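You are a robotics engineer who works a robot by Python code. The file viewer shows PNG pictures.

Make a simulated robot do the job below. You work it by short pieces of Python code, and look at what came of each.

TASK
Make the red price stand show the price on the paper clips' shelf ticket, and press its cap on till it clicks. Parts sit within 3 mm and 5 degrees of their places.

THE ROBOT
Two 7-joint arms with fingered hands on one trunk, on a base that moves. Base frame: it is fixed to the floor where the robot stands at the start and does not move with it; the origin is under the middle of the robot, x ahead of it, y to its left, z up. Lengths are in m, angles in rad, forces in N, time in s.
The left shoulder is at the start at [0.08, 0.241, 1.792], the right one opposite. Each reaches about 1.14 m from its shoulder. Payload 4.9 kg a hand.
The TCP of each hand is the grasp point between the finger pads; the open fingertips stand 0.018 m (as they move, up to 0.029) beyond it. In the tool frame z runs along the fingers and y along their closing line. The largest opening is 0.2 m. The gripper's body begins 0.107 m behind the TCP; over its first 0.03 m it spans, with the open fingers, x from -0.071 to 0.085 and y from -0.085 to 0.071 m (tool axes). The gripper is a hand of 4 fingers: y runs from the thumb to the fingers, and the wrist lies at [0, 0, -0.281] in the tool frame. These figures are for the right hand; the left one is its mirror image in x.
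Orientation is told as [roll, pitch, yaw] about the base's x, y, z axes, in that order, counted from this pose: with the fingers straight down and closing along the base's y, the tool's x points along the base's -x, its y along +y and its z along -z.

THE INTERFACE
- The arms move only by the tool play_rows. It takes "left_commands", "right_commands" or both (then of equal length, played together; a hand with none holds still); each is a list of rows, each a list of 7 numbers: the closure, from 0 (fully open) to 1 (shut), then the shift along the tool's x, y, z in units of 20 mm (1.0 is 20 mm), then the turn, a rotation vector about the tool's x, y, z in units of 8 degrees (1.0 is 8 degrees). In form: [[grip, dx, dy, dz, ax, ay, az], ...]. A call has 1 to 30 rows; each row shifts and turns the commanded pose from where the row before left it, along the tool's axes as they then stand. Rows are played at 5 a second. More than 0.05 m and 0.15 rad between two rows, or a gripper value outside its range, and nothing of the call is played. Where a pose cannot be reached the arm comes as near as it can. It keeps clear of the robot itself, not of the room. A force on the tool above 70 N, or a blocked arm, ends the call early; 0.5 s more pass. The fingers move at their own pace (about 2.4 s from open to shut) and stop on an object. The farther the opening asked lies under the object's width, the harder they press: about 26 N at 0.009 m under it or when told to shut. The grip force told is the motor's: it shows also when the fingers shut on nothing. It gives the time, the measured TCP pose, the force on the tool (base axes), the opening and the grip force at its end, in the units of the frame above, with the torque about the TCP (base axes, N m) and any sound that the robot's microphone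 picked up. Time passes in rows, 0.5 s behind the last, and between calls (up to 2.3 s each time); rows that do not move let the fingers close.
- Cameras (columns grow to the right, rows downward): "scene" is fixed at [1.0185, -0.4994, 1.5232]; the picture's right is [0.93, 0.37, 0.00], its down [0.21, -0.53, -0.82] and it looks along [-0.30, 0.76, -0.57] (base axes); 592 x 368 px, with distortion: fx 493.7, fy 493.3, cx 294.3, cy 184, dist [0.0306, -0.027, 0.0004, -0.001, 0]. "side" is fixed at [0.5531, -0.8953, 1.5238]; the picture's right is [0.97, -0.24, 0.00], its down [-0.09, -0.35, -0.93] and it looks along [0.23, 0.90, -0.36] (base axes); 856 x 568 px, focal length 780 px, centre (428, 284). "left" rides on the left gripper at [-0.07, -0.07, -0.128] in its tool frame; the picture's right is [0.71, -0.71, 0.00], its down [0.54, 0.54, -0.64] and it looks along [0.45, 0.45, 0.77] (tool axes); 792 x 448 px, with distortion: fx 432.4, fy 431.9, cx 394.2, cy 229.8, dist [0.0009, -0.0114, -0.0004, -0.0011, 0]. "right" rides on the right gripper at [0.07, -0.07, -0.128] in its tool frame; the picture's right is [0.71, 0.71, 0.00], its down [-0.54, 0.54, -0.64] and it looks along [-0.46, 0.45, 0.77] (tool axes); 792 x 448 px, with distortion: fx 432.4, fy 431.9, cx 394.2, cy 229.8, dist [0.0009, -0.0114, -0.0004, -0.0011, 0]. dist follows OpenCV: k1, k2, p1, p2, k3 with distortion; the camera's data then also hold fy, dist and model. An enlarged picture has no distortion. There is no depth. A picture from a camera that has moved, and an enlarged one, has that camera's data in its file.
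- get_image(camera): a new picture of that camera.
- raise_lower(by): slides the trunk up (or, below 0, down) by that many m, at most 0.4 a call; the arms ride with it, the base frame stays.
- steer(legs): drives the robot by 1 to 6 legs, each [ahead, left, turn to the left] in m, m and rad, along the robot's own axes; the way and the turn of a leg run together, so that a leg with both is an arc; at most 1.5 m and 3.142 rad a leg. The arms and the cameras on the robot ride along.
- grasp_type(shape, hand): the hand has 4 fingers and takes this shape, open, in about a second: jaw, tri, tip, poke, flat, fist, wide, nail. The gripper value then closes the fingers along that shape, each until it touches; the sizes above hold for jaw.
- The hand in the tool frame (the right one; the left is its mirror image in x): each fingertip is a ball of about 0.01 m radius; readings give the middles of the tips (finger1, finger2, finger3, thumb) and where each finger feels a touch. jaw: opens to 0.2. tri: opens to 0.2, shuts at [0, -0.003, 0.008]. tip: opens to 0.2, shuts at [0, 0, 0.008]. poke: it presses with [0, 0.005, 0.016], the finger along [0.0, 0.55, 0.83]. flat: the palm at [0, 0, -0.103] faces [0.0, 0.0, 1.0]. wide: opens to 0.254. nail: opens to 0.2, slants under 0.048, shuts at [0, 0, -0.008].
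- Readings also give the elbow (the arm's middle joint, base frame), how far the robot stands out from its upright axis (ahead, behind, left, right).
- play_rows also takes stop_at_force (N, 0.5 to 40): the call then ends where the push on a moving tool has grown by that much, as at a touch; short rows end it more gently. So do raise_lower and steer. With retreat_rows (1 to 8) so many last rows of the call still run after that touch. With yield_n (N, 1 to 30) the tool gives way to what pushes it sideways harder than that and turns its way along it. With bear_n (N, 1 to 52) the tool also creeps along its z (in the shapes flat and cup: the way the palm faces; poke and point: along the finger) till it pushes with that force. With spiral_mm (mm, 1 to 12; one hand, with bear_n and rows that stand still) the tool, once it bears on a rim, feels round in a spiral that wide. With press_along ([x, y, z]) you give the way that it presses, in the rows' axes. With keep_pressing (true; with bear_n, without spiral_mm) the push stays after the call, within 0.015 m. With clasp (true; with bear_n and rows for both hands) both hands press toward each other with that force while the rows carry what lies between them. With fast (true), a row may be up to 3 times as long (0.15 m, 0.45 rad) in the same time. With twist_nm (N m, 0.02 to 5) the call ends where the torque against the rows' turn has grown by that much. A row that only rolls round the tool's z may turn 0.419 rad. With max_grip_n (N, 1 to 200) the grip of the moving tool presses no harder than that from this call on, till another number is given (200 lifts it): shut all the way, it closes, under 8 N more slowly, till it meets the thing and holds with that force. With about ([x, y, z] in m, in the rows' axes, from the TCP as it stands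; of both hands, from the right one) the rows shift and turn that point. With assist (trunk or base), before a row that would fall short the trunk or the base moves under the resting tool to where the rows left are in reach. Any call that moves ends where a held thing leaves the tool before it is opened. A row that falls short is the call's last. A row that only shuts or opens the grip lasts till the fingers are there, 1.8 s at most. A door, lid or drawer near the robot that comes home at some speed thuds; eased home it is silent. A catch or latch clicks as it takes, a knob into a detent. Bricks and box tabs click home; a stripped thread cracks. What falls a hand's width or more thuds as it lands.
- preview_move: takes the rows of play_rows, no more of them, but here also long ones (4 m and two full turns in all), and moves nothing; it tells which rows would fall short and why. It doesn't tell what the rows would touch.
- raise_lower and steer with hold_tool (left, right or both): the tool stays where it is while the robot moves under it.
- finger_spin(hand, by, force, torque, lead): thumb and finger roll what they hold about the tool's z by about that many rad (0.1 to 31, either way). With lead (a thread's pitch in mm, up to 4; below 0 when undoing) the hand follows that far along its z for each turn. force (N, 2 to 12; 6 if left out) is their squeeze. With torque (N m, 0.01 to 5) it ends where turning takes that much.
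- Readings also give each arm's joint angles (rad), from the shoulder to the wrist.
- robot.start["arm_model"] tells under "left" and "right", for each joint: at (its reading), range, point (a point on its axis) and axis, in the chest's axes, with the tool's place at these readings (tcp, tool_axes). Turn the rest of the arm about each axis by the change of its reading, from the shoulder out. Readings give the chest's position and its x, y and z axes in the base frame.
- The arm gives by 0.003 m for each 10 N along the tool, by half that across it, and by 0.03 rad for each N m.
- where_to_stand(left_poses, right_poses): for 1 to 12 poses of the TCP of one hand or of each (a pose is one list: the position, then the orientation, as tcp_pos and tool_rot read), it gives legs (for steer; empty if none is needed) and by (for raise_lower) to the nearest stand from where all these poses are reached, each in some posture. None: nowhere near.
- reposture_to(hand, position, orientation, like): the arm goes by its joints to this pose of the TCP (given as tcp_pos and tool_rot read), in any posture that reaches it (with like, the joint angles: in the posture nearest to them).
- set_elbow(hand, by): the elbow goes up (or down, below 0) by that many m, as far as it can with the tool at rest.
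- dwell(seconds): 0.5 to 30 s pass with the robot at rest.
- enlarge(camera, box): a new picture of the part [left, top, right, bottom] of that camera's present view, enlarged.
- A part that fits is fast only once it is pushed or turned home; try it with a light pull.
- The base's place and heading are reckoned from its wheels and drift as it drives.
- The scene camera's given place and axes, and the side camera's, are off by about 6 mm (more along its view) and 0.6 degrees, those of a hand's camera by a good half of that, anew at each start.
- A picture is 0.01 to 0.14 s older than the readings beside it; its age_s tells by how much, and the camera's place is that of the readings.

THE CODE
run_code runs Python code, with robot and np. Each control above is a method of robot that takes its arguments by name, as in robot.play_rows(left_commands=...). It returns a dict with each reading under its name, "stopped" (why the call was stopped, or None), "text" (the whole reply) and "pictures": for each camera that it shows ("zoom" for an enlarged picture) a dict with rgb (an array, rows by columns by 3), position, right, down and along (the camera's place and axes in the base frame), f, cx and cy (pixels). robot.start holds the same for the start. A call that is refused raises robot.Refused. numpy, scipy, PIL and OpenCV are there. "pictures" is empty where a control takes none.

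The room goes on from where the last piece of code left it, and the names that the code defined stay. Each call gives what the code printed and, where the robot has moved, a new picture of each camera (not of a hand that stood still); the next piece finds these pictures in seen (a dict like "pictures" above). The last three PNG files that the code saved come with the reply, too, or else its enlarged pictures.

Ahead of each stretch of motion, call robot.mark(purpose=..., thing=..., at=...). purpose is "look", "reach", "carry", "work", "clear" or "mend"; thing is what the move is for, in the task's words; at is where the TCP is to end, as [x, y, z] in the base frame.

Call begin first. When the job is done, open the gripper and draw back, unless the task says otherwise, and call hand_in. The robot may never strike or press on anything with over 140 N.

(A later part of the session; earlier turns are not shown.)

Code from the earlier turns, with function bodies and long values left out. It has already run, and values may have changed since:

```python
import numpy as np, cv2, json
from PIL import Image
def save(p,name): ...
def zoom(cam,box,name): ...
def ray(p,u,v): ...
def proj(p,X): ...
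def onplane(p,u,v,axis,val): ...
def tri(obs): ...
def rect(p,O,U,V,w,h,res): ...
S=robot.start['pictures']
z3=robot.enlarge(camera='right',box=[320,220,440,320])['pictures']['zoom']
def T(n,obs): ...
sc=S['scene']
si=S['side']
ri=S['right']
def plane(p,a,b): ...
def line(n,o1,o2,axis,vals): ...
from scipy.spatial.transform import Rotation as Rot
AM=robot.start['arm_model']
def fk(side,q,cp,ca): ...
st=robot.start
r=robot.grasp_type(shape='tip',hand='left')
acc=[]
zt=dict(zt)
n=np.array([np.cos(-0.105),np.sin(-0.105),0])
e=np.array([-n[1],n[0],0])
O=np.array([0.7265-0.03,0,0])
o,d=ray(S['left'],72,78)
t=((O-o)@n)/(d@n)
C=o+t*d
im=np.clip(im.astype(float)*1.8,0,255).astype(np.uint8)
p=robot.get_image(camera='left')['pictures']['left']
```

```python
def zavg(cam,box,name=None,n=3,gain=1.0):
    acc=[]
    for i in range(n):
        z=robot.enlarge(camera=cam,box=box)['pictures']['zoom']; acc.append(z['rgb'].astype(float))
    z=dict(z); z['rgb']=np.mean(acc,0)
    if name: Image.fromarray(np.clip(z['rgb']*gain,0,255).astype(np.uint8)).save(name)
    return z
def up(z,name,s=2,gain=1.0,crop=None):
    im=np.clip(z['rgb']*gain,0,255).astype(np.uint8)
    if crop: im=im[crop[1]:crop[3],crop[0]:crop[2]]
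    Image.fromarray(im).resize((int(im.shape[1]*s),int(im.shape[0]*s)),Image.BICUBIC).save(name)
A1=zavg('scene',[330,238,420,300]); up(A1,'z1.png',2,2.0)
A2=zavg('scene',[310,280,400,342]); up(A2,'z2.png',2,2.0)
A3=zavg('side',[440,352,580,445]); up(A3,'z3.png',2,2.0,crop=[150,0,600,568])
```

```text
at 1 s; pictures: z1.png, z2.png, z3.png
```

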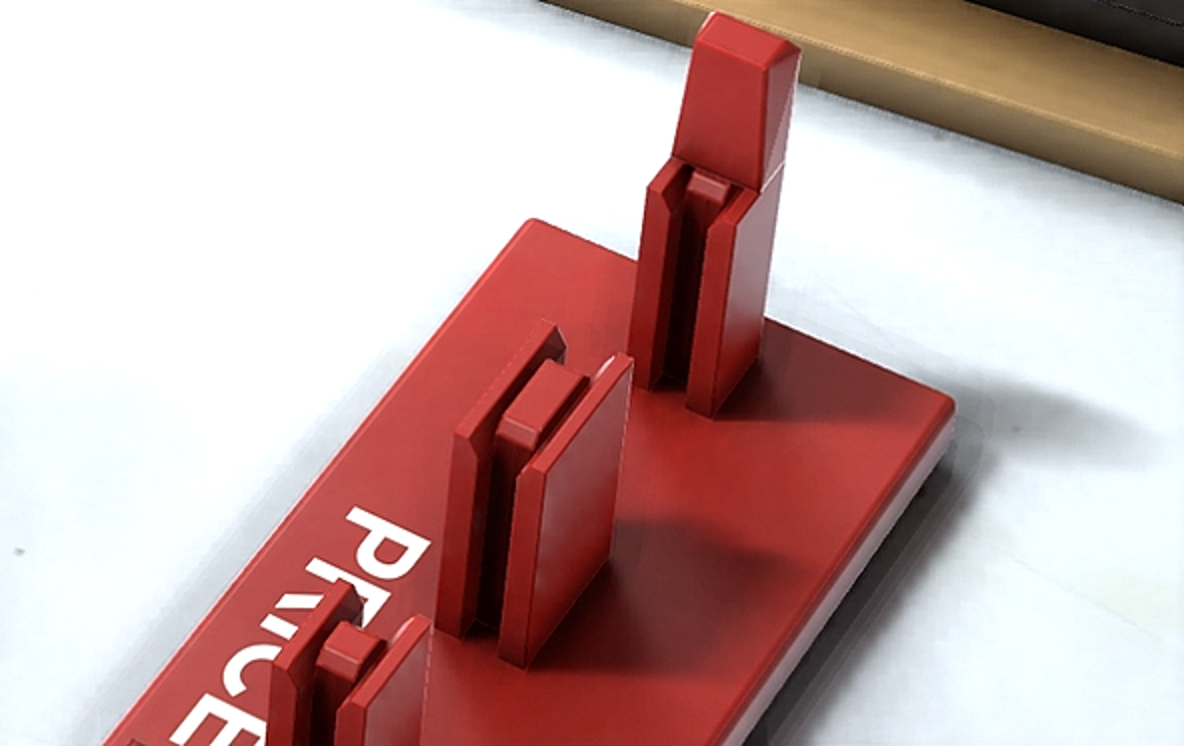

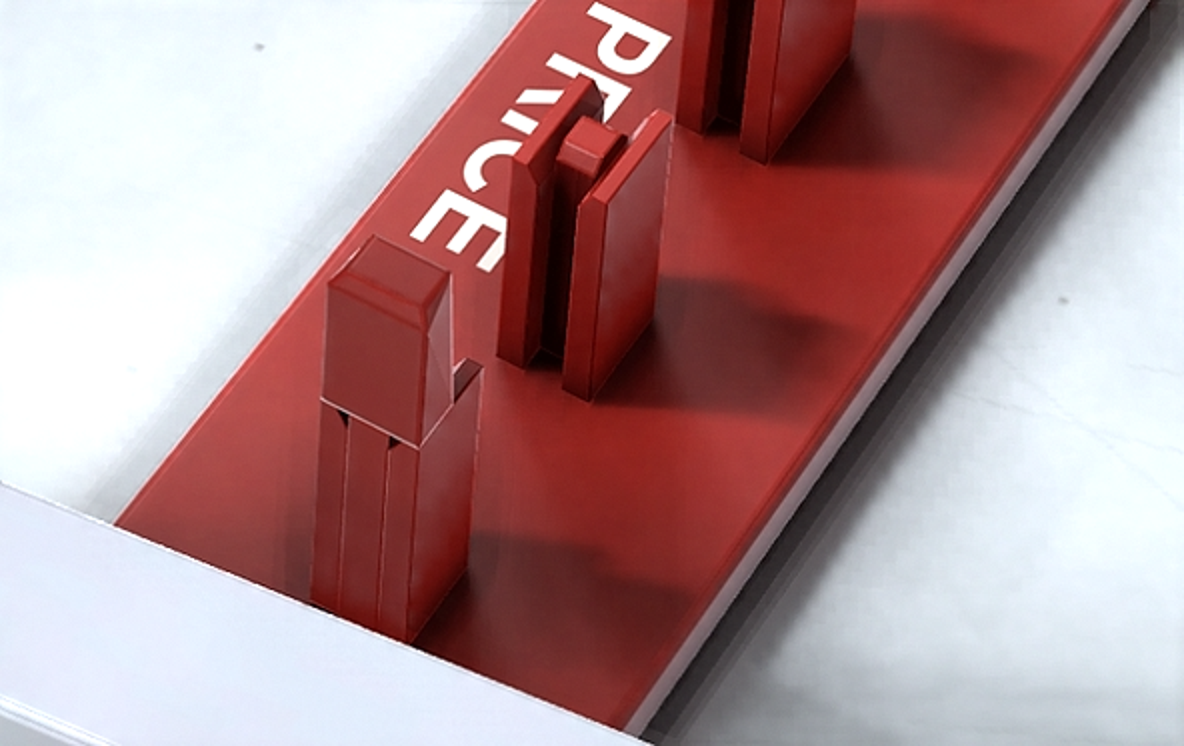

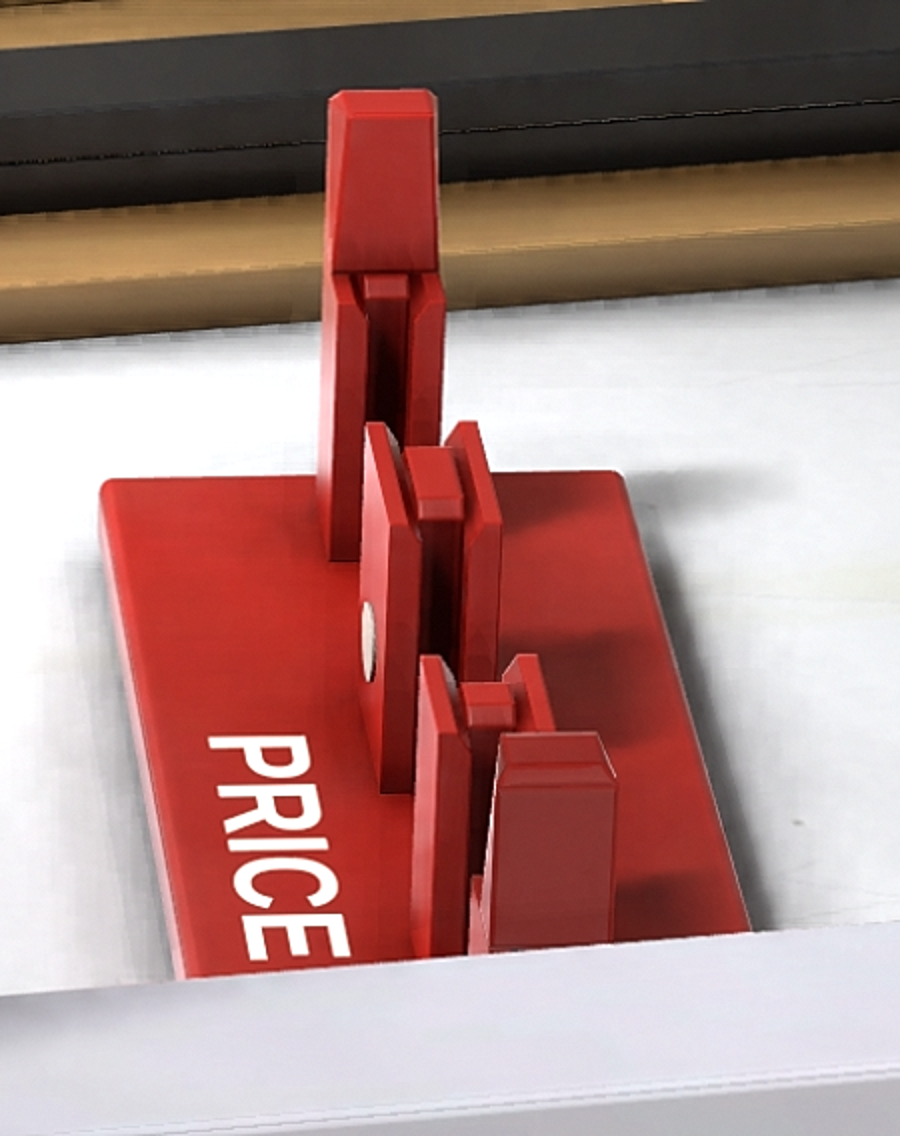

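```python
R0=np.diag([-1.,1,-1])
def Rm(rpy): return Rot.from_euler('xyz',rpy).as_matrix()@R0
def Ryaw(deg): return Rm([0,0,np.radians(deg)])
def rpy(R): return Rot.from_matrix(R@R0).as_euler('xyz')
def pose(r,side='left'): return np.array(r[side+'_tcp_pos']),Rm(r[side+'_tool_rot'])
def rows_from(poses,grips):
    out=[]
    for (p0,Ra),(p1,Rb),g in zip(poses[:-1],poses[1:],grips):
        d=Ra.T@(p1-p0)/0.02; w=Rot.from_matrix(Ra.T@Rb).as_rotvec()/np.radians(8)
        out.append([float(g),*map(float,d),*map(float,w)])
    return out
def ease(n,a=0.25):
    t=(np.arange(n)+0.5)/n; v=np.minimum(1,np.minimum(t,1-t)/a); s=np.r_[0,np.cumsum(v)]; return s/s[-1]
def straight(P0,P1,n):
    w=Rot.from_matrix(P0[1].T@P1[1]).as_rotvec()
    return [(P0[0]+s*(P1[0]-P0[0]),P0[1]@Rot.from_rotvec(s*w).as_matrix()) for s in ease(n)]
def show(r,side='left'):
    print('stopped',r['stopped'],'t',r['time'])
    for k in ['tcp_pos','tool_rot','contact_force','moment','grip_width','gripper_force','fingertips','joint angles','elbow']: print(' ',k,r[side+'_'+k])
    print('  chest',r['chest position'],'base',r['robot x, y, heading'])
    for l in r['text'].split('\n'):
        if any(w in l.lower() for w in ['touch','sound','heard','click','short','mean','stop']): print('  >',l)
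PL=pose(r,'left');PR=pose(r,'right')
n=12
L=rows_from(straight(PL,(np.array([0.577,0.27,1.22]),Ryaw(-50)),n),[0.35]*n)
Rr=rows_from(straight(PR,(np.array([0.33,-0.29,1.135]),Ryaw(0)),n),[0]*n)
print(np.abs(np.array(L)).max(0),np.abs(np.array(Rr)).max(0))
print(robot.preview_move(left_commands=L,right_commands=Rr)['text'])
# front beam height of the work shelf
nn=np.array([np.cos(-0.104),np.sin(-0.104),0])
def onvplane(p,u,v,O,nn):
    o,d=ray(p,u,v); return o+((np.array(O)-o)@nn)/(d@nn)*d
for uv in [(272,177),(290,103),(494,382),(497,303),(130,20),(600,425),(20,75),(60,0)]: print(uv,onvplane(z3,*uv,[0.700,0,0],nn),onvplane(z3,*uv,[0.705,0,0],nn))
zf=zavg('side',[310,20,400,170],'z1.png',gain=1.3)
print(robot.where_to_stand(left_poses=[[1.087,0.388,0.985,0,0,-0.87],[1.087,0.388,1.03,0,0,-0.87],[0.9,0.015,0.96,0,0,-2.57],[0.893,0.404,1.03,0,0,-0.87]])['text'])
```

```text
[0.35   0.2788 0.4721 0.0526 0.0018 0.0001 0.6936] [0.     0.9244 1.4322 0.002  0.0008 0.0008 0.    ]
every row is in reach
left fingertips at the last pose, as now bent (base frame): [[0.668, 0.159, 1.233], [0.66, 0.34, 1.214], [0.483, 0.38, 1.234], [0.492, 0.199, 1.213]]
right fingertips at the last pose, as now bent (base frame): [[0.22, -0.291, 1.127], [0.329, -0.182, 1.128], [0.438, -0.291, 1.128], [0.329, -0.401, 1.127]]
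(272, 177) [0.712  0.1147 0.8933] [0.7174 0.1188 0.8863]
(290, 103) [0.7124 0.1185 0.8604] [0.7178 0.1227 0.8527]
(494, 382) [0.7218 0.209  0.9014] [0.7274 0.2149 0.8946]
(497, 303) [0.722  0.2112 0.8694] [0.7277 0.2171 0.862 ]
(130, 20) [0.7062 0.0598 0.8798] [0.7116 0.0628 0.8725]
(600, 425) [0.7273 0.2617 0.8839] [0.733  0.2685 0.8767]
(20, 75) [0.7034 0.0327 0.9258] [0.7087 0.0353 0.9195]
(60, 0) [0.704  0.0382 0.8927] [0.7093 0.0408 0.8857]
legs: [[0.375, 0.225, 0.0]]
by: -0.3
at 1 s; pictures: scene, side, z1.png
```

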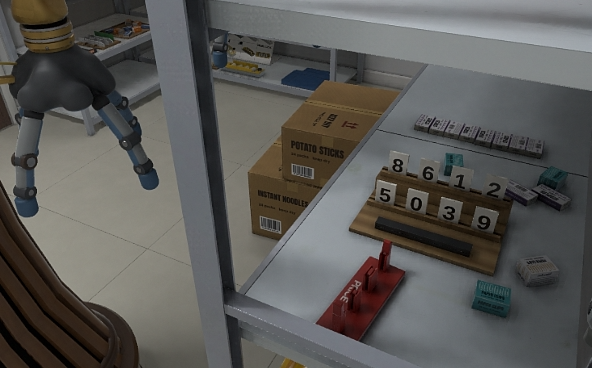

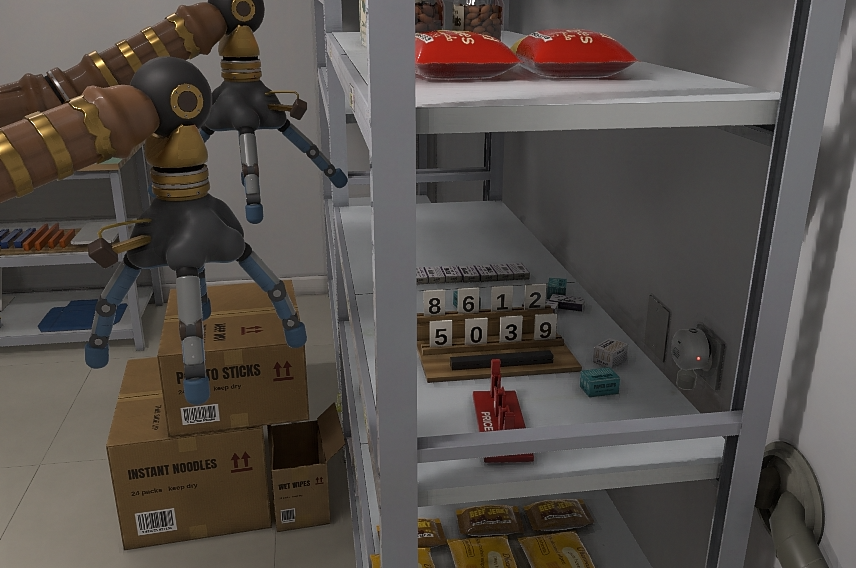

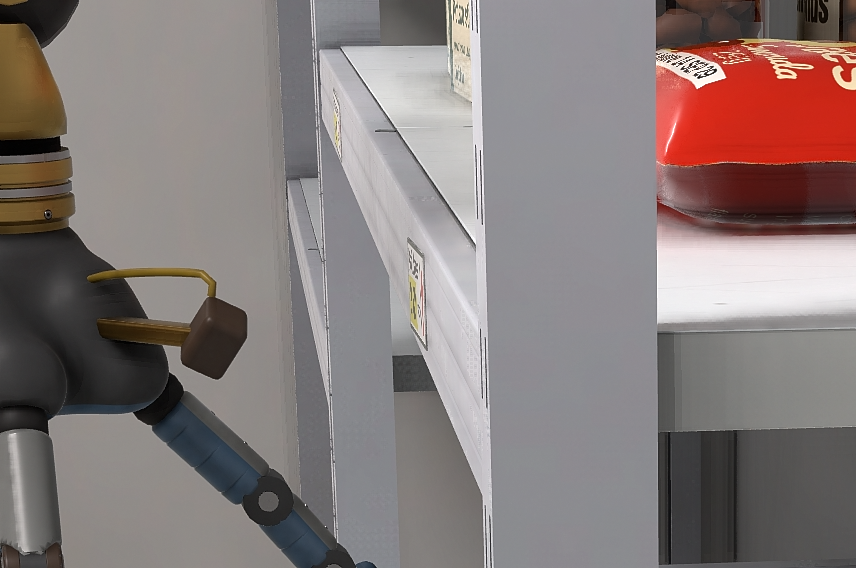

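```python
print(proj(si,[0.4963,-0.0319,1.1353+0.281])*2, proj(si,[0.5772,0.3561,1.2105+0.281])*2)
tg={'t2':([1.087,0.388,0.985],-50),'t2up':([1.087,0.388,1.03],-50),'t8':([0.893,0.404,0.985],-50),'t8up':([0.893,0.404,1.03],-50),'t0':([0.95,0.313,0.96],-50),'cap':([0.977,0.256,0.915],-50),'s0':([0.9,0.015,0.96],-147.5),'s0up':([0.9,0.015,1.02],-147.5),'s2':([0.925,0.12,0.96],-147.5)}
off=np.array([-0.29,0,0.22])
for k,(p_,y_) in tg.items():
    rows=rows_from([PL,(np.array(p_)+off,Ryaw(y_))],[0.5])
    print(k,robot.preview_move(left_commands=rows)['text'].split('\n')[0][:300])
from scipy.optimize import least_squares
def ik(p_,R_,cp,q0):
    lo,hi=np.array(AM['left']['range']).T
    def f(q):
        pts,t,Rt=fk('left',q,cp,np.eye(3))
        return np.r_[(t-p_)*100,Rot.from_matrix(Rt.T@R_).as_rotvec()*30,(q-q0)*0.05]
    s=least_squares(f,np.clip(q0,lo+1e-3,hi-1e-3),bounds=(lo,hi)); pts,t,Rt=fk('left',s.x,cp,np.eye(3))
    return s.x,pts,np.linalg.norm(t-p_)
for k,(p_,y_) in tg.items():
    q,pts,e=ik(np.array(p_),Ryaw(y_),np.array([0.295,0,1.572]),np.array([0.18,0.4,0.05,1.6,0,-1.9,0.3]))
    print(k,np.round(q,2),'elbow',pts[3],'err',round(e,4))
```

```text
[[342.4938 187.6141]] [[473.5826  11.7307]]
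t2 every row is in reach
t2up every row is in reach
t8 every row is in reach
t8up every row is in reach
t0 every row is in reach
cap every row is in reach
s0 every row is in reach
s0up every row is in reach
s2 every row is in reach
t2 [ 0.17  0.69  0.07  1.   -0.04 -1.7   0.47] elbow [0.6825 0.2962 1.2555] err 0.0
t2up [ 0.17  0.7   0.07  1.09 -0.05 -1.8   0.47] elbow [0.6858 0.296  1.2587] err 0.0
t8 [ 0.22  0.25  0.1   1.71 -0.03 -1.95  0.37] elbow [0.5156 0.2768 1.1495] err 0.0
t8up [-0.41  0.4   0.91  1.77 -0.35 -2.01  0.08] elbow [0.5656 0.1905 1.1715] err 0.0
t0 [ 0.09  0.31  0.05  1.55 -0.01 -1.87  0.56] elbow [0.5468 0.2576 1.1603] err 0.0
cap [ 0.01  0.35  0.02  1.39 -0.01 -1.74  0.67] elbow [0.5633 0.2427 1.1674] err 0.0
s0 [-0.11  0.31 -0.37  1.58  0.12 -1.87 -0.5 ] elbow [0.5406 0.2056 1.1587] err 0.0
s0up [-0.1   0.35 -0.38  1.68  0.14 -2.   -0.48] elbow [0.5568 0.2053 1.1658] err 0.0
s2 [ 0.03  0.29 -0.31  1.6   0.09 -1.88 -0.71] elbow [0.535  0.2329 1.1551] err 0.0
at 1 s; pictures: scene, side
```

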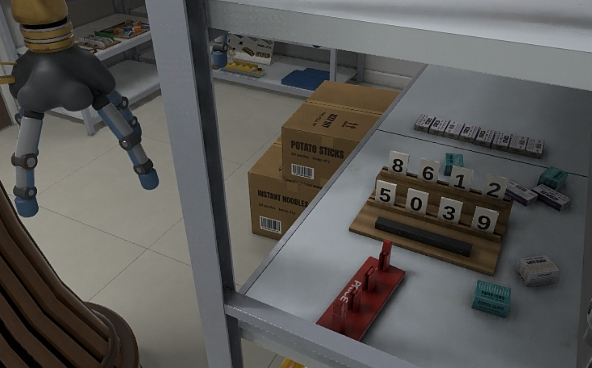

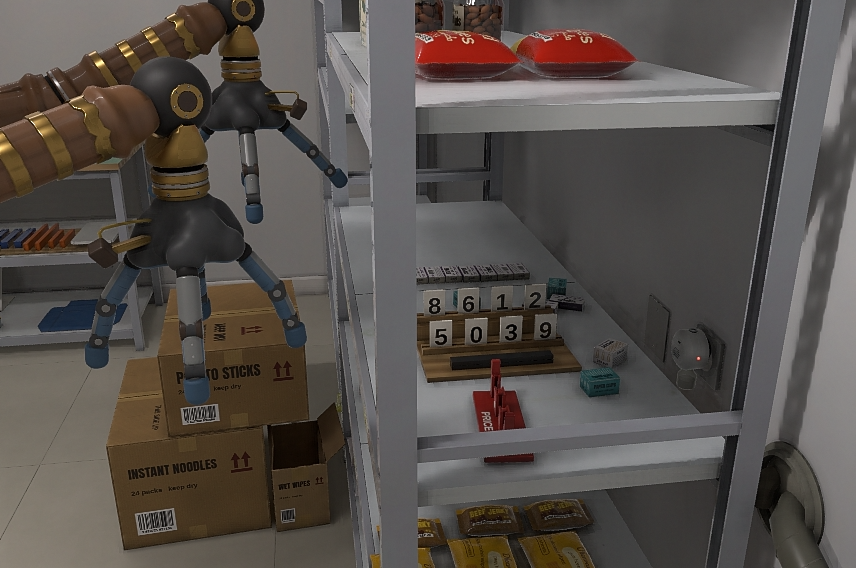

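```python
robot.mark(purpose='reach',thing='digit tile 2',at=[0.577,0.245,0.99])
r=robot.grasp_type(shape='jaw',hand='left')
PL=pose(r,'left');PR=pose(r,'right')
n=11
L=rows_from(straight(PL,(np.array([0.577,0.245,1.21]),Ryaw(-50)),n),[0.45]*n)
Rr=rows_from(straight(PR,(np.array([0.33,-0.29,1.135]),Ryaw(0)),n),[0]*n)
r=robot.play_rows(left_commands=L,right_commands=Rr)
show(r)
if not r['stopped']:
    r=robot.raise_lower(by=-0.22)
    print(r['text'])
```

```text
stopped None t 5.2
  tcp_pos [0.5746, 0.2444, 1.2132]
  tool_rot [0.002, 0.001, -0.872]
  contact_force [0.4, -0.4, -0.4]
  moment [-0.05, -0.03, 0.01]
  grip_width 0.1094
  gripper_force 0.1
  fingertips [[-0.0647, 0.0002, 0.0081], [-0.0005, 0.0648, 0.0087], [0.0651, -0.0001, 0.0084], [0.0002, -0.0652, 0.0077]]
  joint angles [0.099, 0.136, -0.105, 1.878, 0.012, -2.011, 0.709]
  elbow [0.1801, 0.248, 1.3554]
  chest [0.0026, 0.0, 1.7908] base [-0.0006, 0.0033, 0.005]
time: 8.4
left_tcp_pos: [0.5762, 0.2438, 0.9926]
left_tool_rot: [0.002, 0.001, -0.872]
left_contact_force: [0.4, -0.1, 0.5]
left_moment: [-0.04, 0.0, 0.0]
left_grip_width: 0.1094
left_gripper_force: 0.1
left_shape: jaw
left_fingertips: [[-0.0647, 0.0002, 0.0081], [-0.0005, 0.0648, 0.0087], [0.0651, -0.0001, 0.0084], [0.0002, -0.0652, 0.0077]]
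left_joint angles: [0.106, 0.136, -0.113, 1.874, 0.014, -2.007, 0.71]
left_elbow: [0.1806, 0.2484, 1.1353]
right_tcp_pos: [0.3298, -0.2898, 0.9176]
right_tool_rot: [0.001, 0.001, 0.0]
right_contact_force: [-0.1, 0.3, 0.9]
right_moment: [0.0, 0.04, 0.01]
right_grip_width: 0.1997
right_gripper_force: 0.0
right_shape: jaw
right_fingertips: [[0.1089, -0.0001, 0.0077], [-0.0008, 0.1081, 0.0076], [-0.1093, -0.0005, 0.0082], [0.0, -0.1104, 0.0082]]
right_joint angles: [-0.271, -0.487, 0.29, 2.234, 0.136, -1.763, -1.532]
right_elbow: [-0.0851, -0.2976, 1.1615]
trunk travel left (down, up): [-0.59, 0.25]
robot x, y, heading: [-0.0006, 0.0033, 0.005]
stands out: [0.662, 0.3, 0.33, 0.41]
chest position: [0.0021, -0.0006, 1.5748]
chest axes: [[1.0, 0.0, -0.002], [0.0, 1.0, 0.0003], [0.002, -0.0003, 1.0]]
at 8 s; pictures: scene, right, left, side
```

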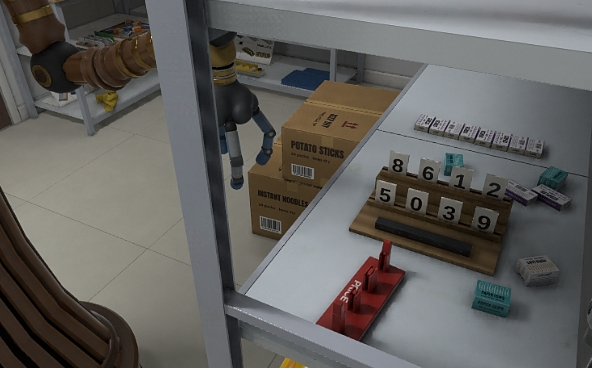

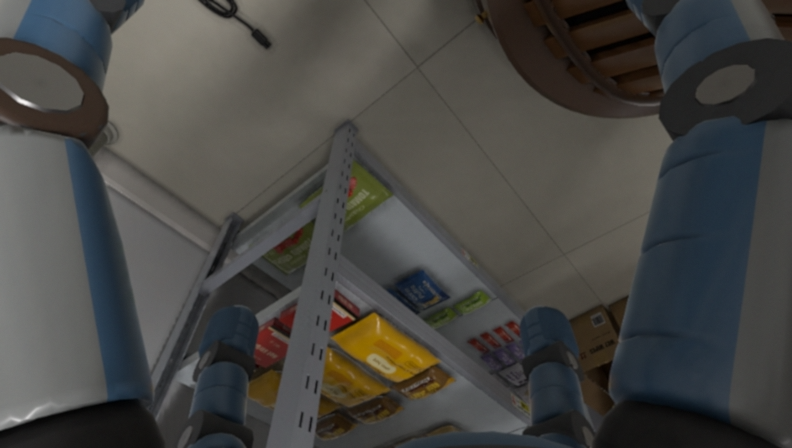

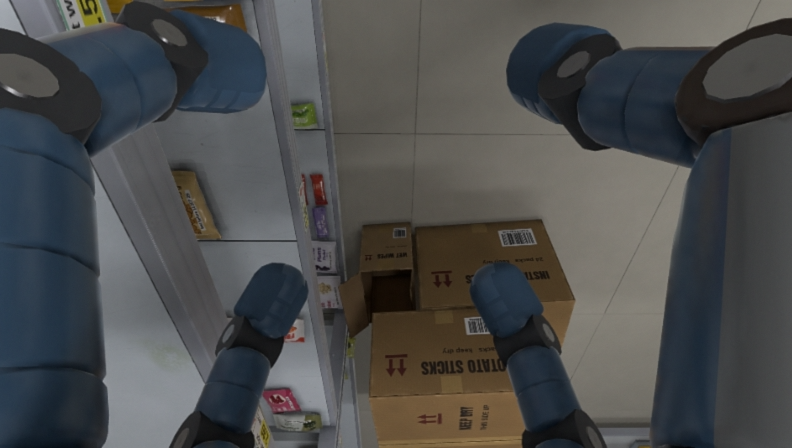

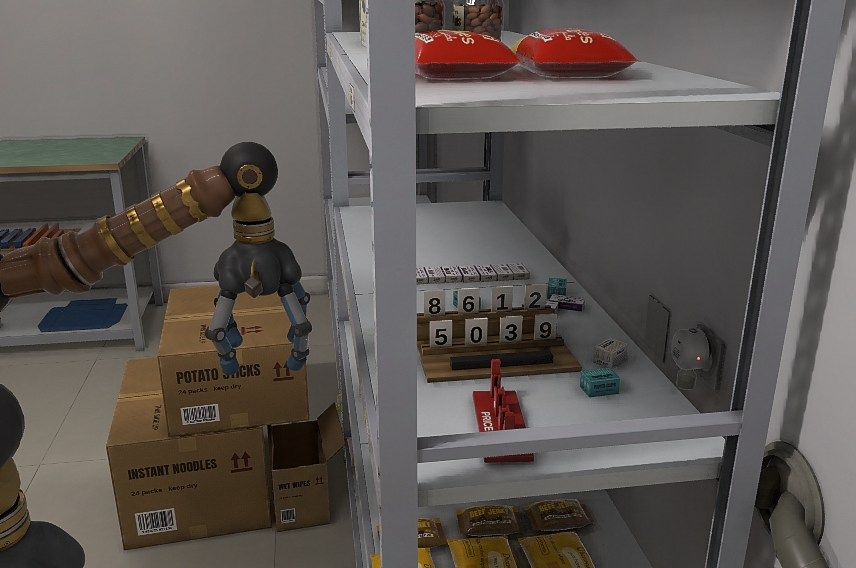

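```python
robot.mark(purpose='reach',thing='digit tile 2',at=[0.846,0.245,0.993])
r=robot.steer(legs=[[0.27,0,0]])
print(r['text'])
```

```text
time: 14.5
left_tcp_pos: [0.7147, 0.2455, 0.9929]
left_tool_rot: [0.002, 0.001, -0.868]
left_contact_force: [-0.2, 0.2, -0.7]
left_moment: [-0.01, 0.03, -0.02]
left_grip_width: 0.1094
left_gripper_force: 0.1
left_shape: jaw
left_fingertips: [[-0.0647, 0.0002, 0.0081], [-0.0005, 0.0648, 0.0087], [0.0651, -0.0001, 0.0084], [0.0002, -0.0652, 0.0077]]
left_joint angles: [0.106, 0.136, -0.113, 1.874, 0.014, -2.007, 0.71]
left_elbow: [0.3177, 0.2496, 1.1368]
right_tcp_pos: [0.4699, -0.2882, 0.9172]
right_tool_rot: [0.0, 0.002, 0.003]
right_contact_force: [0.1, 0.3, -0.5]
right_moment: [0.0, 0.0, -0.01]
right_grip_width: 0.1997
right_gripper_force: 0.0
right_shape: jaw
right_fingertips: [[0.1089, -0.0001, 0.0077], [-0.0008, 0.1081, 0.0076], [-0.1093, -0.0005, 0.0082], [0.0, -0.1104, 0.0082]]
right_joint angles: [-0.271, -0.489, 0.29, 2.234, 0.136, -1.761, -1.532]
right_elbow: [0.055, -0.2986, 1.1645]
trunk travel left (down, up): [-0.592, 0.248]
robot x, y, heading: [0.138, -0.0013, 0.006]
stands out: [0.662, 0.3, 0.33, 0.41]
chest position: [0.1433, -0.0004, 1.574]
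chest axes: [[1.0, 0.0033, -0.002], [-0.0033, 1.0, 0.0003], [0.002, -0.0003, 1.0]]
stops so far: 1
stopped in leg 1: the robot was blocked (the scanner: something stands in the base's way); the commanded pose is now the measured one
at 14 s; pictures: scene, right, left, side
```

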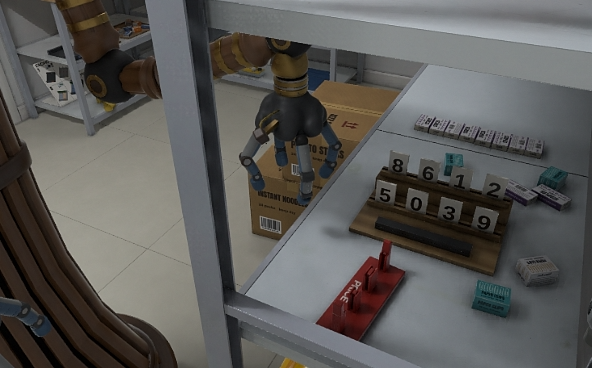

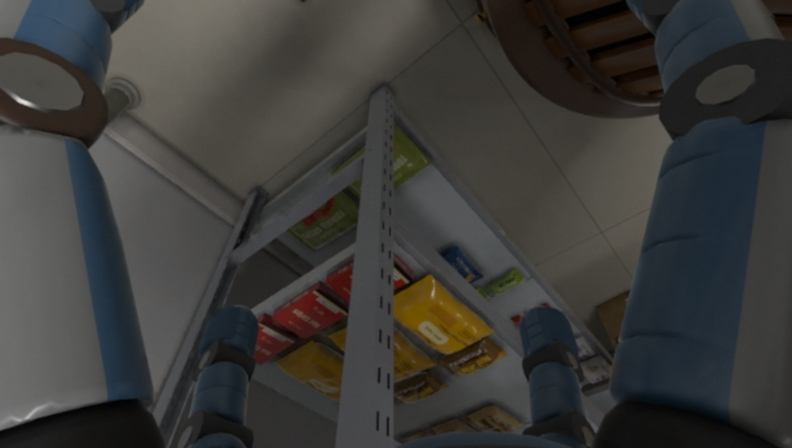

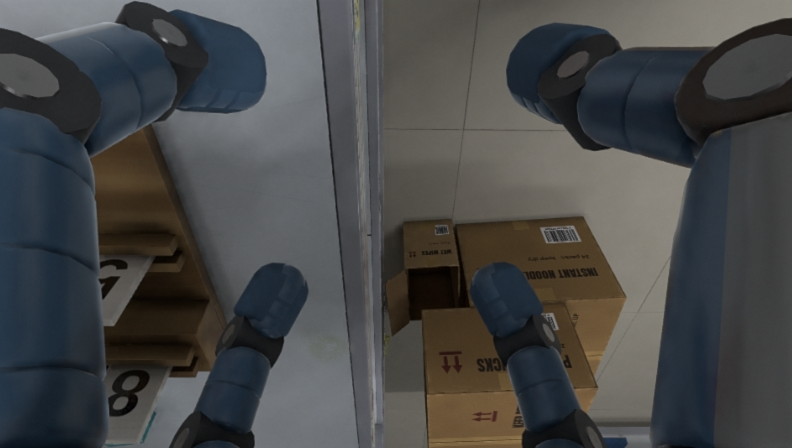

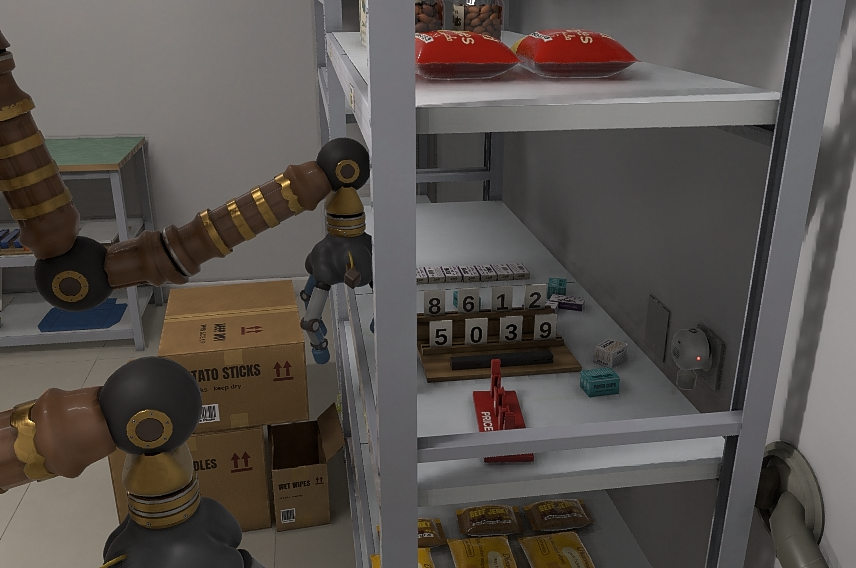

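```python
zavg('right',[380,0,680,170],'z1.png',gain=1.8,n=1)
zavg('side',[280,80,430,200],'z2.png',gain=1.3,n=1)
pics=[S['left'],S['right'],seen['right'],seen['scene'],seen['left']]
ims=[rect(p,[1.0,0.8,0],[0,-1,0],[-1,0,0],1.6,1.1,0.004) for p in pics]
ims.append(np.zeros_like(ims[0]))
Image.fromarray(np.clip(np.vstack([np.hstack(ims[:3]),np.hstack(ims[3:])])*1.6,0,255).astype(np.uint8)).save('z3.png')
ps=[[1.087,0.388,0.985,0,0,-0.87],[1.087,0.388,1.03,0,0,-0.87],[0.9,0.015,0.96,0,0,-2.57],[0.893,0.404,1.03,0,0,-0.87]]
print(robot.where_to_stand(left_poses=ps)['text'])
print(robot.where_to_stand(left_poses=ps[2:])['text'])
PL=pose(r)
for k,(p_,y_) in tg.items():
    rows=rows_from([PL,(np.array(p_),Ryaw(y_))],[0.5])
    print(k,robot.preview_move(left_commands=rows)['text'][:400])
```

```text
legs: [[0.225, 0.15, 0.0]]
by: -0.1
legs: [[0.15, 0.15, 0.0]]
by: -0.1
t2 left hand would fall short: row 1 (row 1: the arm is stretched; short by 0.074 m and 0.0 rad; no clear posture reaches the last pose from here; it does with the base 0.1 m ahead and 0.0 to the left and the trunk moved by -0.15; with assist the robot looks for a place from which the rows are in reach)
left fingertips at the last pose, as now bent (base frame): [[1.128, 0.339, 0.977], [1.136, 0.43, 
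t2up left hand would fall short: row 1 (row 1: the arm is stretched; short by 0.058 m and 0.0 rad; no clear posture reaches the last pose from here; it does with the base 0.1 m ahead and 0.0 to the left and the trunk moved by -0.15; it does with the tool turned by [-0.052, -0.524, 0.0] rad about the base axes; with assist the robot looks for a place from which the rows are in reach)
left fingertips at 
t8 every row is in reach
left fingertips at the last pose, as now bent (base frame): [[0.934, 0.355, 0.976], [0.942, 0.446, 0.977], [0.85, 0.454, 0.976], [0.842, 0.363, 0.976]]
t8up every row is in reach
left fingertips at the last pose, as now bent (base frame): [[0.934, 0.355, 1.021], [0.942, 0.446, 1.022], [0.85, 0.454, 1.021], [0.842, 0.363, 1.021]]
t0 every row is in reach
left fingertips at the last pose, as now bent (base frame): [[0.991, 0.264, 0.951], [0.999, 0.355, 0.952], [0.907, 0.363, 0.951], [0.899, 0.272, 0.951]]
cap every row is in reach
left fingertips at the last pose, as now bent (base frame): [[1.018, 0.207, 0.906], [1.026, 0.298, 0.906], [0.934, 0.306, 0.906], [0.926, 0.215, 0.906]]
s0 every row is in reach
left fingertips at the last pose, as now bent (base frame): [[0.844, -0.019, 0.951], [0.934, -0.039, 0.951], [0.954, 0.051, 0.951], [0.864, 0.07, 0.951]]
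s0up every row is in reach
left fingertips at the last pose, as now bent (base frame): [[0.844, -0.019, 1.011], [0.934, -0.039, 1.011], [0.954, 0.051, 1.011], [0.864, 0.07, 1.011]]
s2 every row is in reach
left fingertips at the last pose, as now bent (base frame): [[0.869, 0.086, 0.951], [0.959, 0.066, 0.951], [0.979, 0.156, 0.951], [0.889, 0.175, 0.951]]
at 14 s; pictures: scene, side, z1.png, z2.png, z3.png
```

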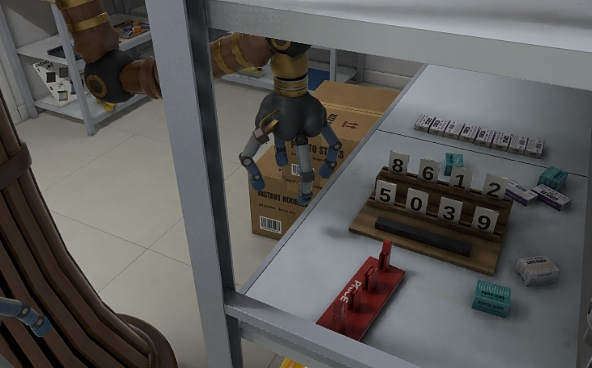

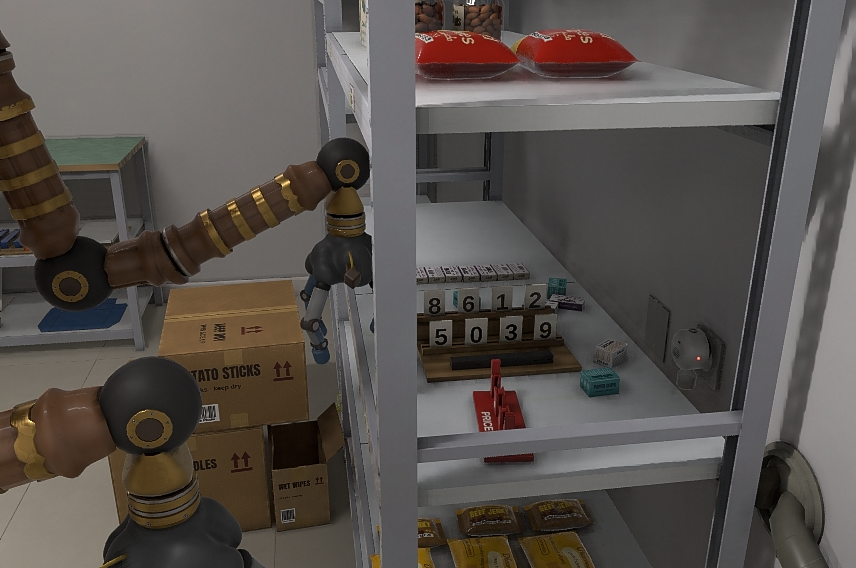

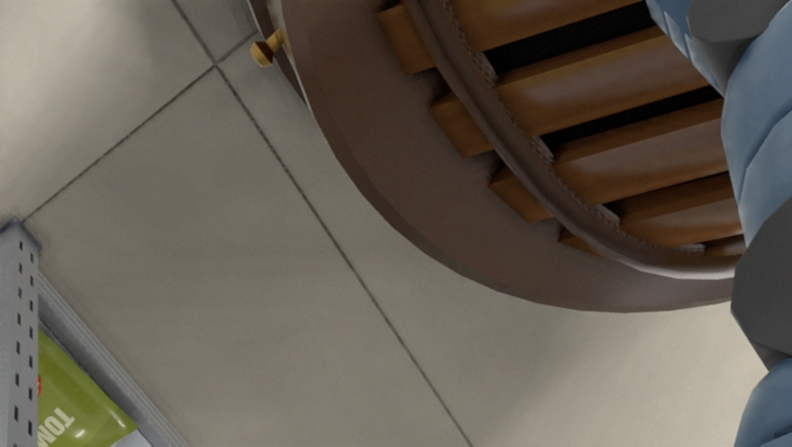

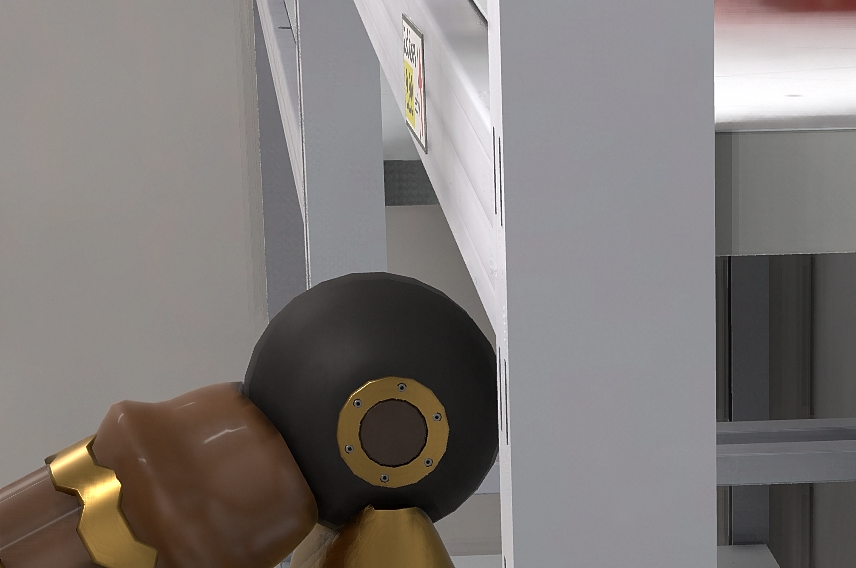

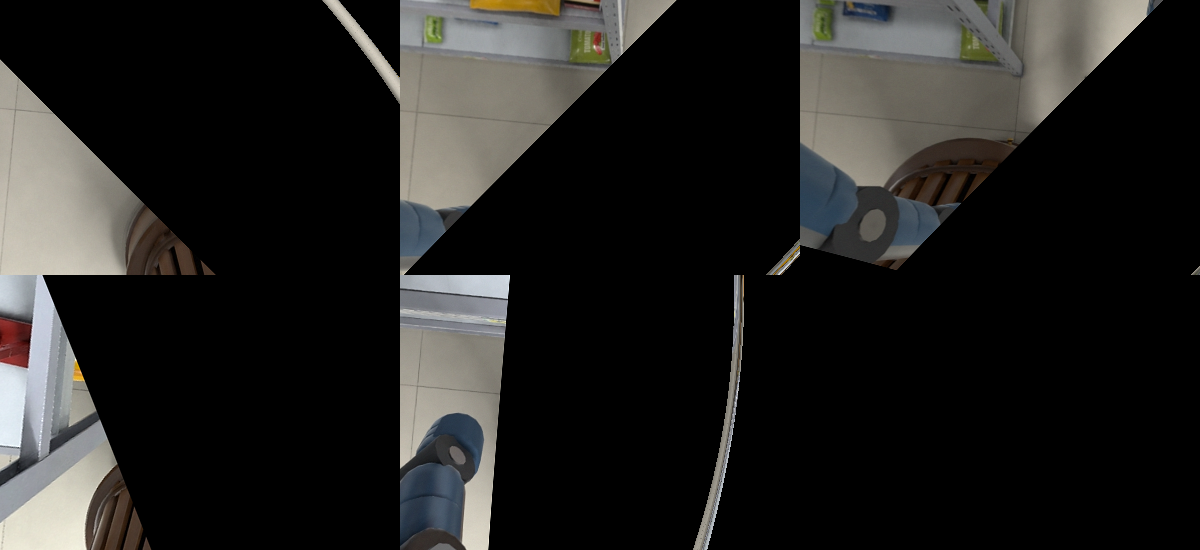

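```python
robot.mark(purpose='reach',thing='digit tile 2',at=[0.84,0.27,0.993])
r=robot.steer(legs=[[0.075,0.155,-0.2]])
print(r['text'])
```

```text
time: 16.6
left_tcp_pos: [0.8417, 0.2769, 0.9928]
left_tool_rot: [0.001, 0.002, -1.068]
left_contact_force: [0.0, -0.3, 0.2]
left_moment: [0.0, 0.0, -0.03]
left_grip_width: 0.1094
left_gripper_force: 0.1
left_shape: jaw
left_fingertips: [[-0.0647, 0.0002, 0.0081], [-0.0005, 0.0648, 0.0087], [0.0651, -0.0001, 0.0084], [0.0002, -0.0652, 0.0077]]
left_joint angles: [0.108, 0.136, -0.113, 1.874, 0.014, -2.007, 0.71]
left_elbow: [0.4545, 0.3549, 1.1383]
right_tcp_pos: [0.4958, -0.1986, 0.9174]
right_tool_rot: [0.0, 0.001, -0.196]
right_contact_force: [-0.4, 0.2, 0.4]
right_moment: [-0.01, -0.01, 0.0]
right_grip_width: 0.1997
right_gripper_force: 0.0
right_shape: jaw
right_fingertips: [[0.1089, -0.0001, 0.0077], [-0.0008, 0.1081, 0.0076], [-0.1093, -0.0005, 0.0082], [0.0, -0.1104, 0.0082]]
right_joint angles: [-0.271, -0.489, 0.29, 2.234, 0.136, -1.761, -1.532]
right_elbow: [0.0857, -0.1274, 1.1607]
trunk travel left (down, up): [-0.592, 0.248]
robot x, y, heading: [0.2299, 0.1488, -0.197]
stands out: [0.663, 0.3, 0.331, 0.409]
chest position: [0.2332, 0.1496, 1.5744]
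chest axes: [[0.9805, -0.1963, -0.0025], [0.1963, 0.9805, -0.0004], [0.0025, -0.0001, 1.0]]
stops so far: 1
at 17 s; pictures: scene, right, left, side
```

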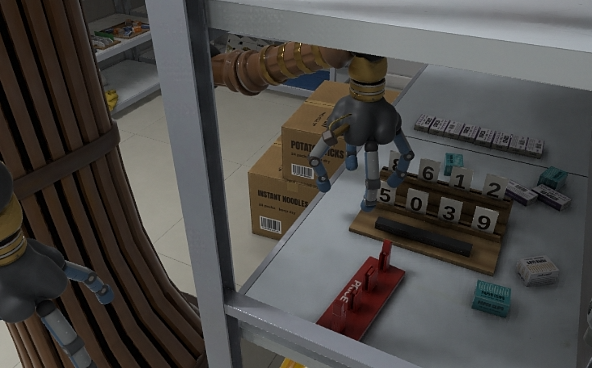

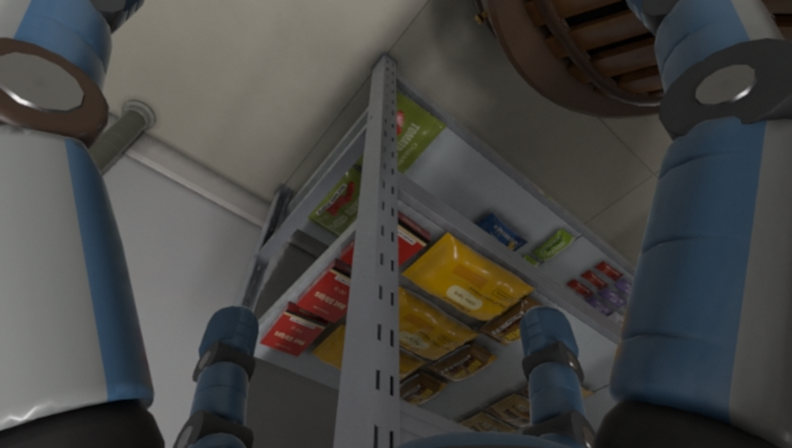

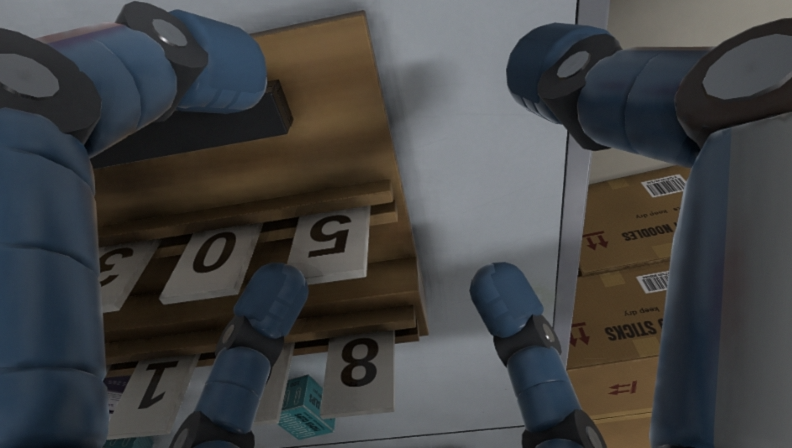

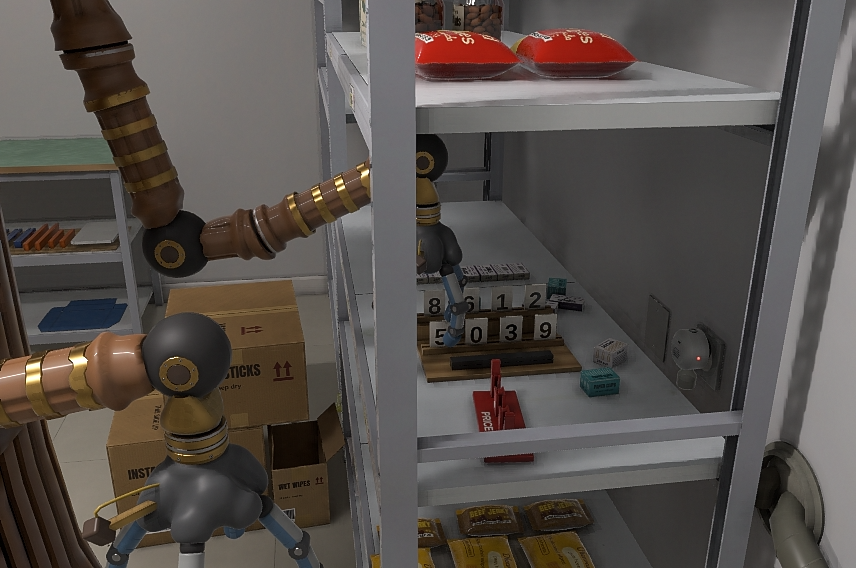

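```python
H1=dict(seen['left']); r1=r
B1=zavg('left',[140,170,420,328],'z1.png',gain=1.8); up(B1,'z1.png',1.5,1.8)
B2=zavg('left',[160,290,440,448],'z2.png',gain=1.8); up(B2,'z2.png',1.5,1.8)
B3=zavg('left',[150,0,430,158],'z3.png',gain=1.8); up(B3,'z3.png',1.5,1.8)
```

```text
at 17 s; pictures: z1.png, z2.png, z3.png
```

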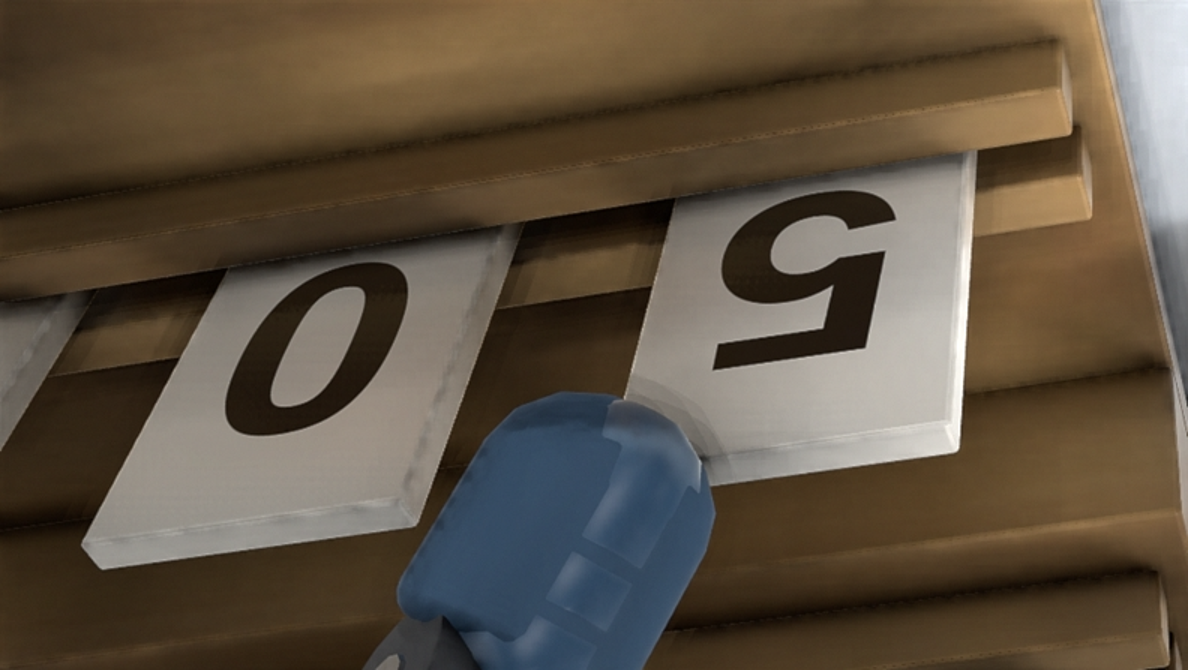

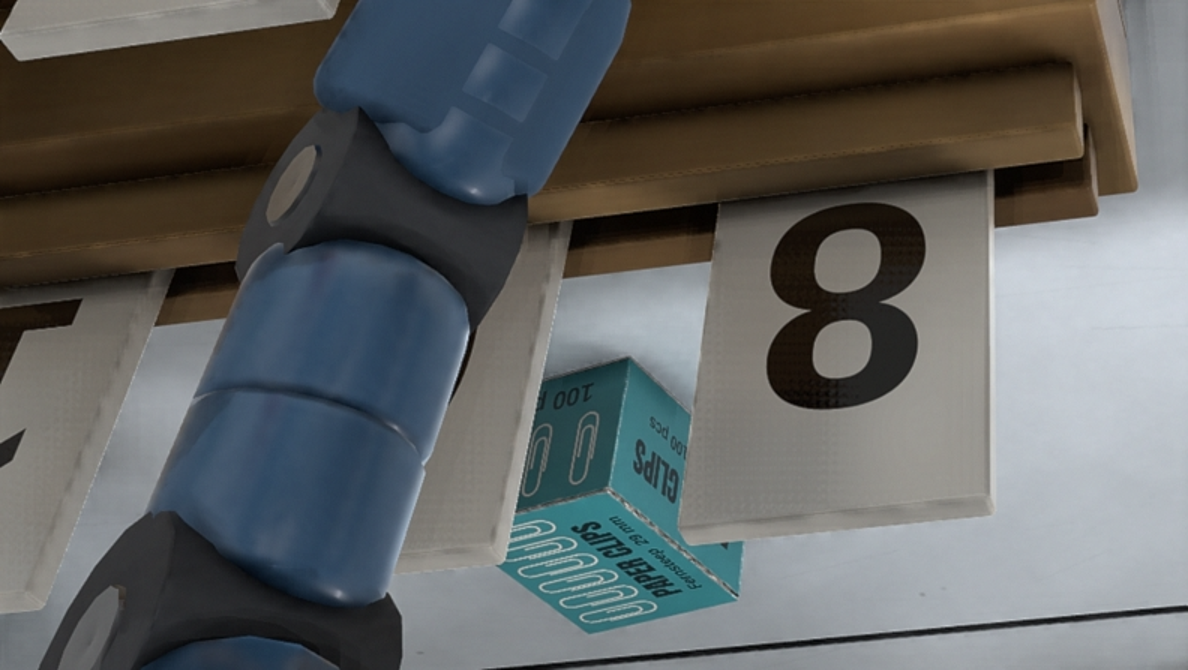

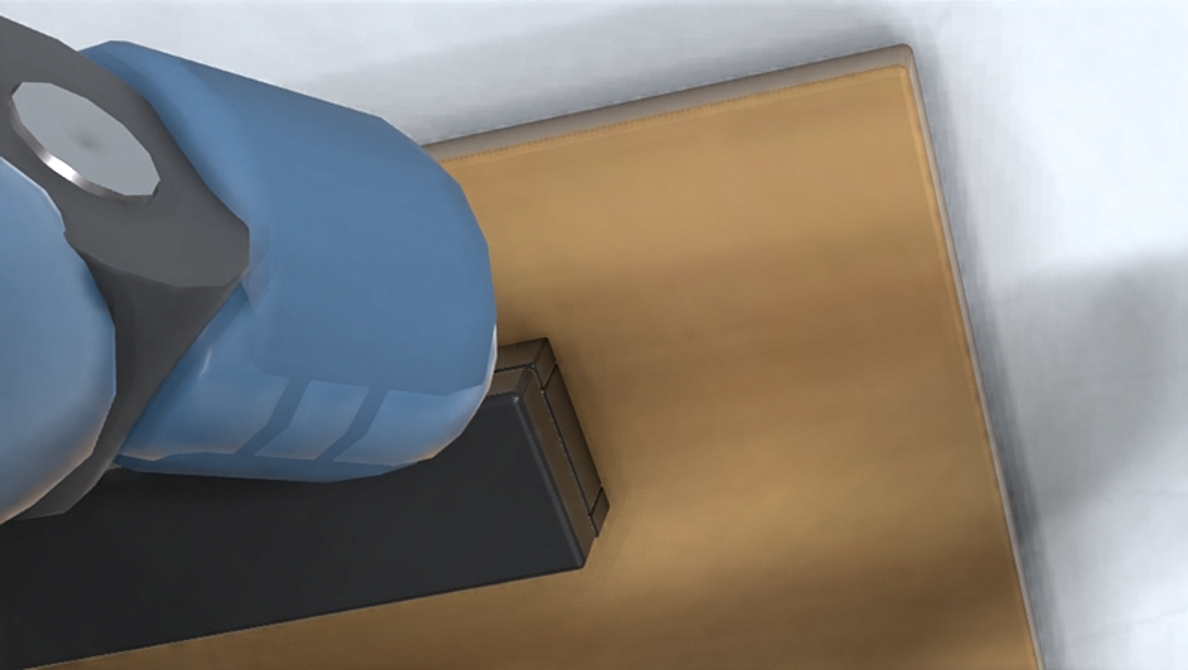

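```python
C1=zavg('scene',[340,150,480,237]); up(C1,'z1.png',2,1.8)
C2=zavg('scene',[400,160,540,247]); up(C2,'z2.png',2,1.8)
C3=zavg('side',[415,275,585,388]); up(C3,'z3.png',1.75,1.8)
```

```text
at 17 s; pictures: z1.png, z2.png, z3.png
```

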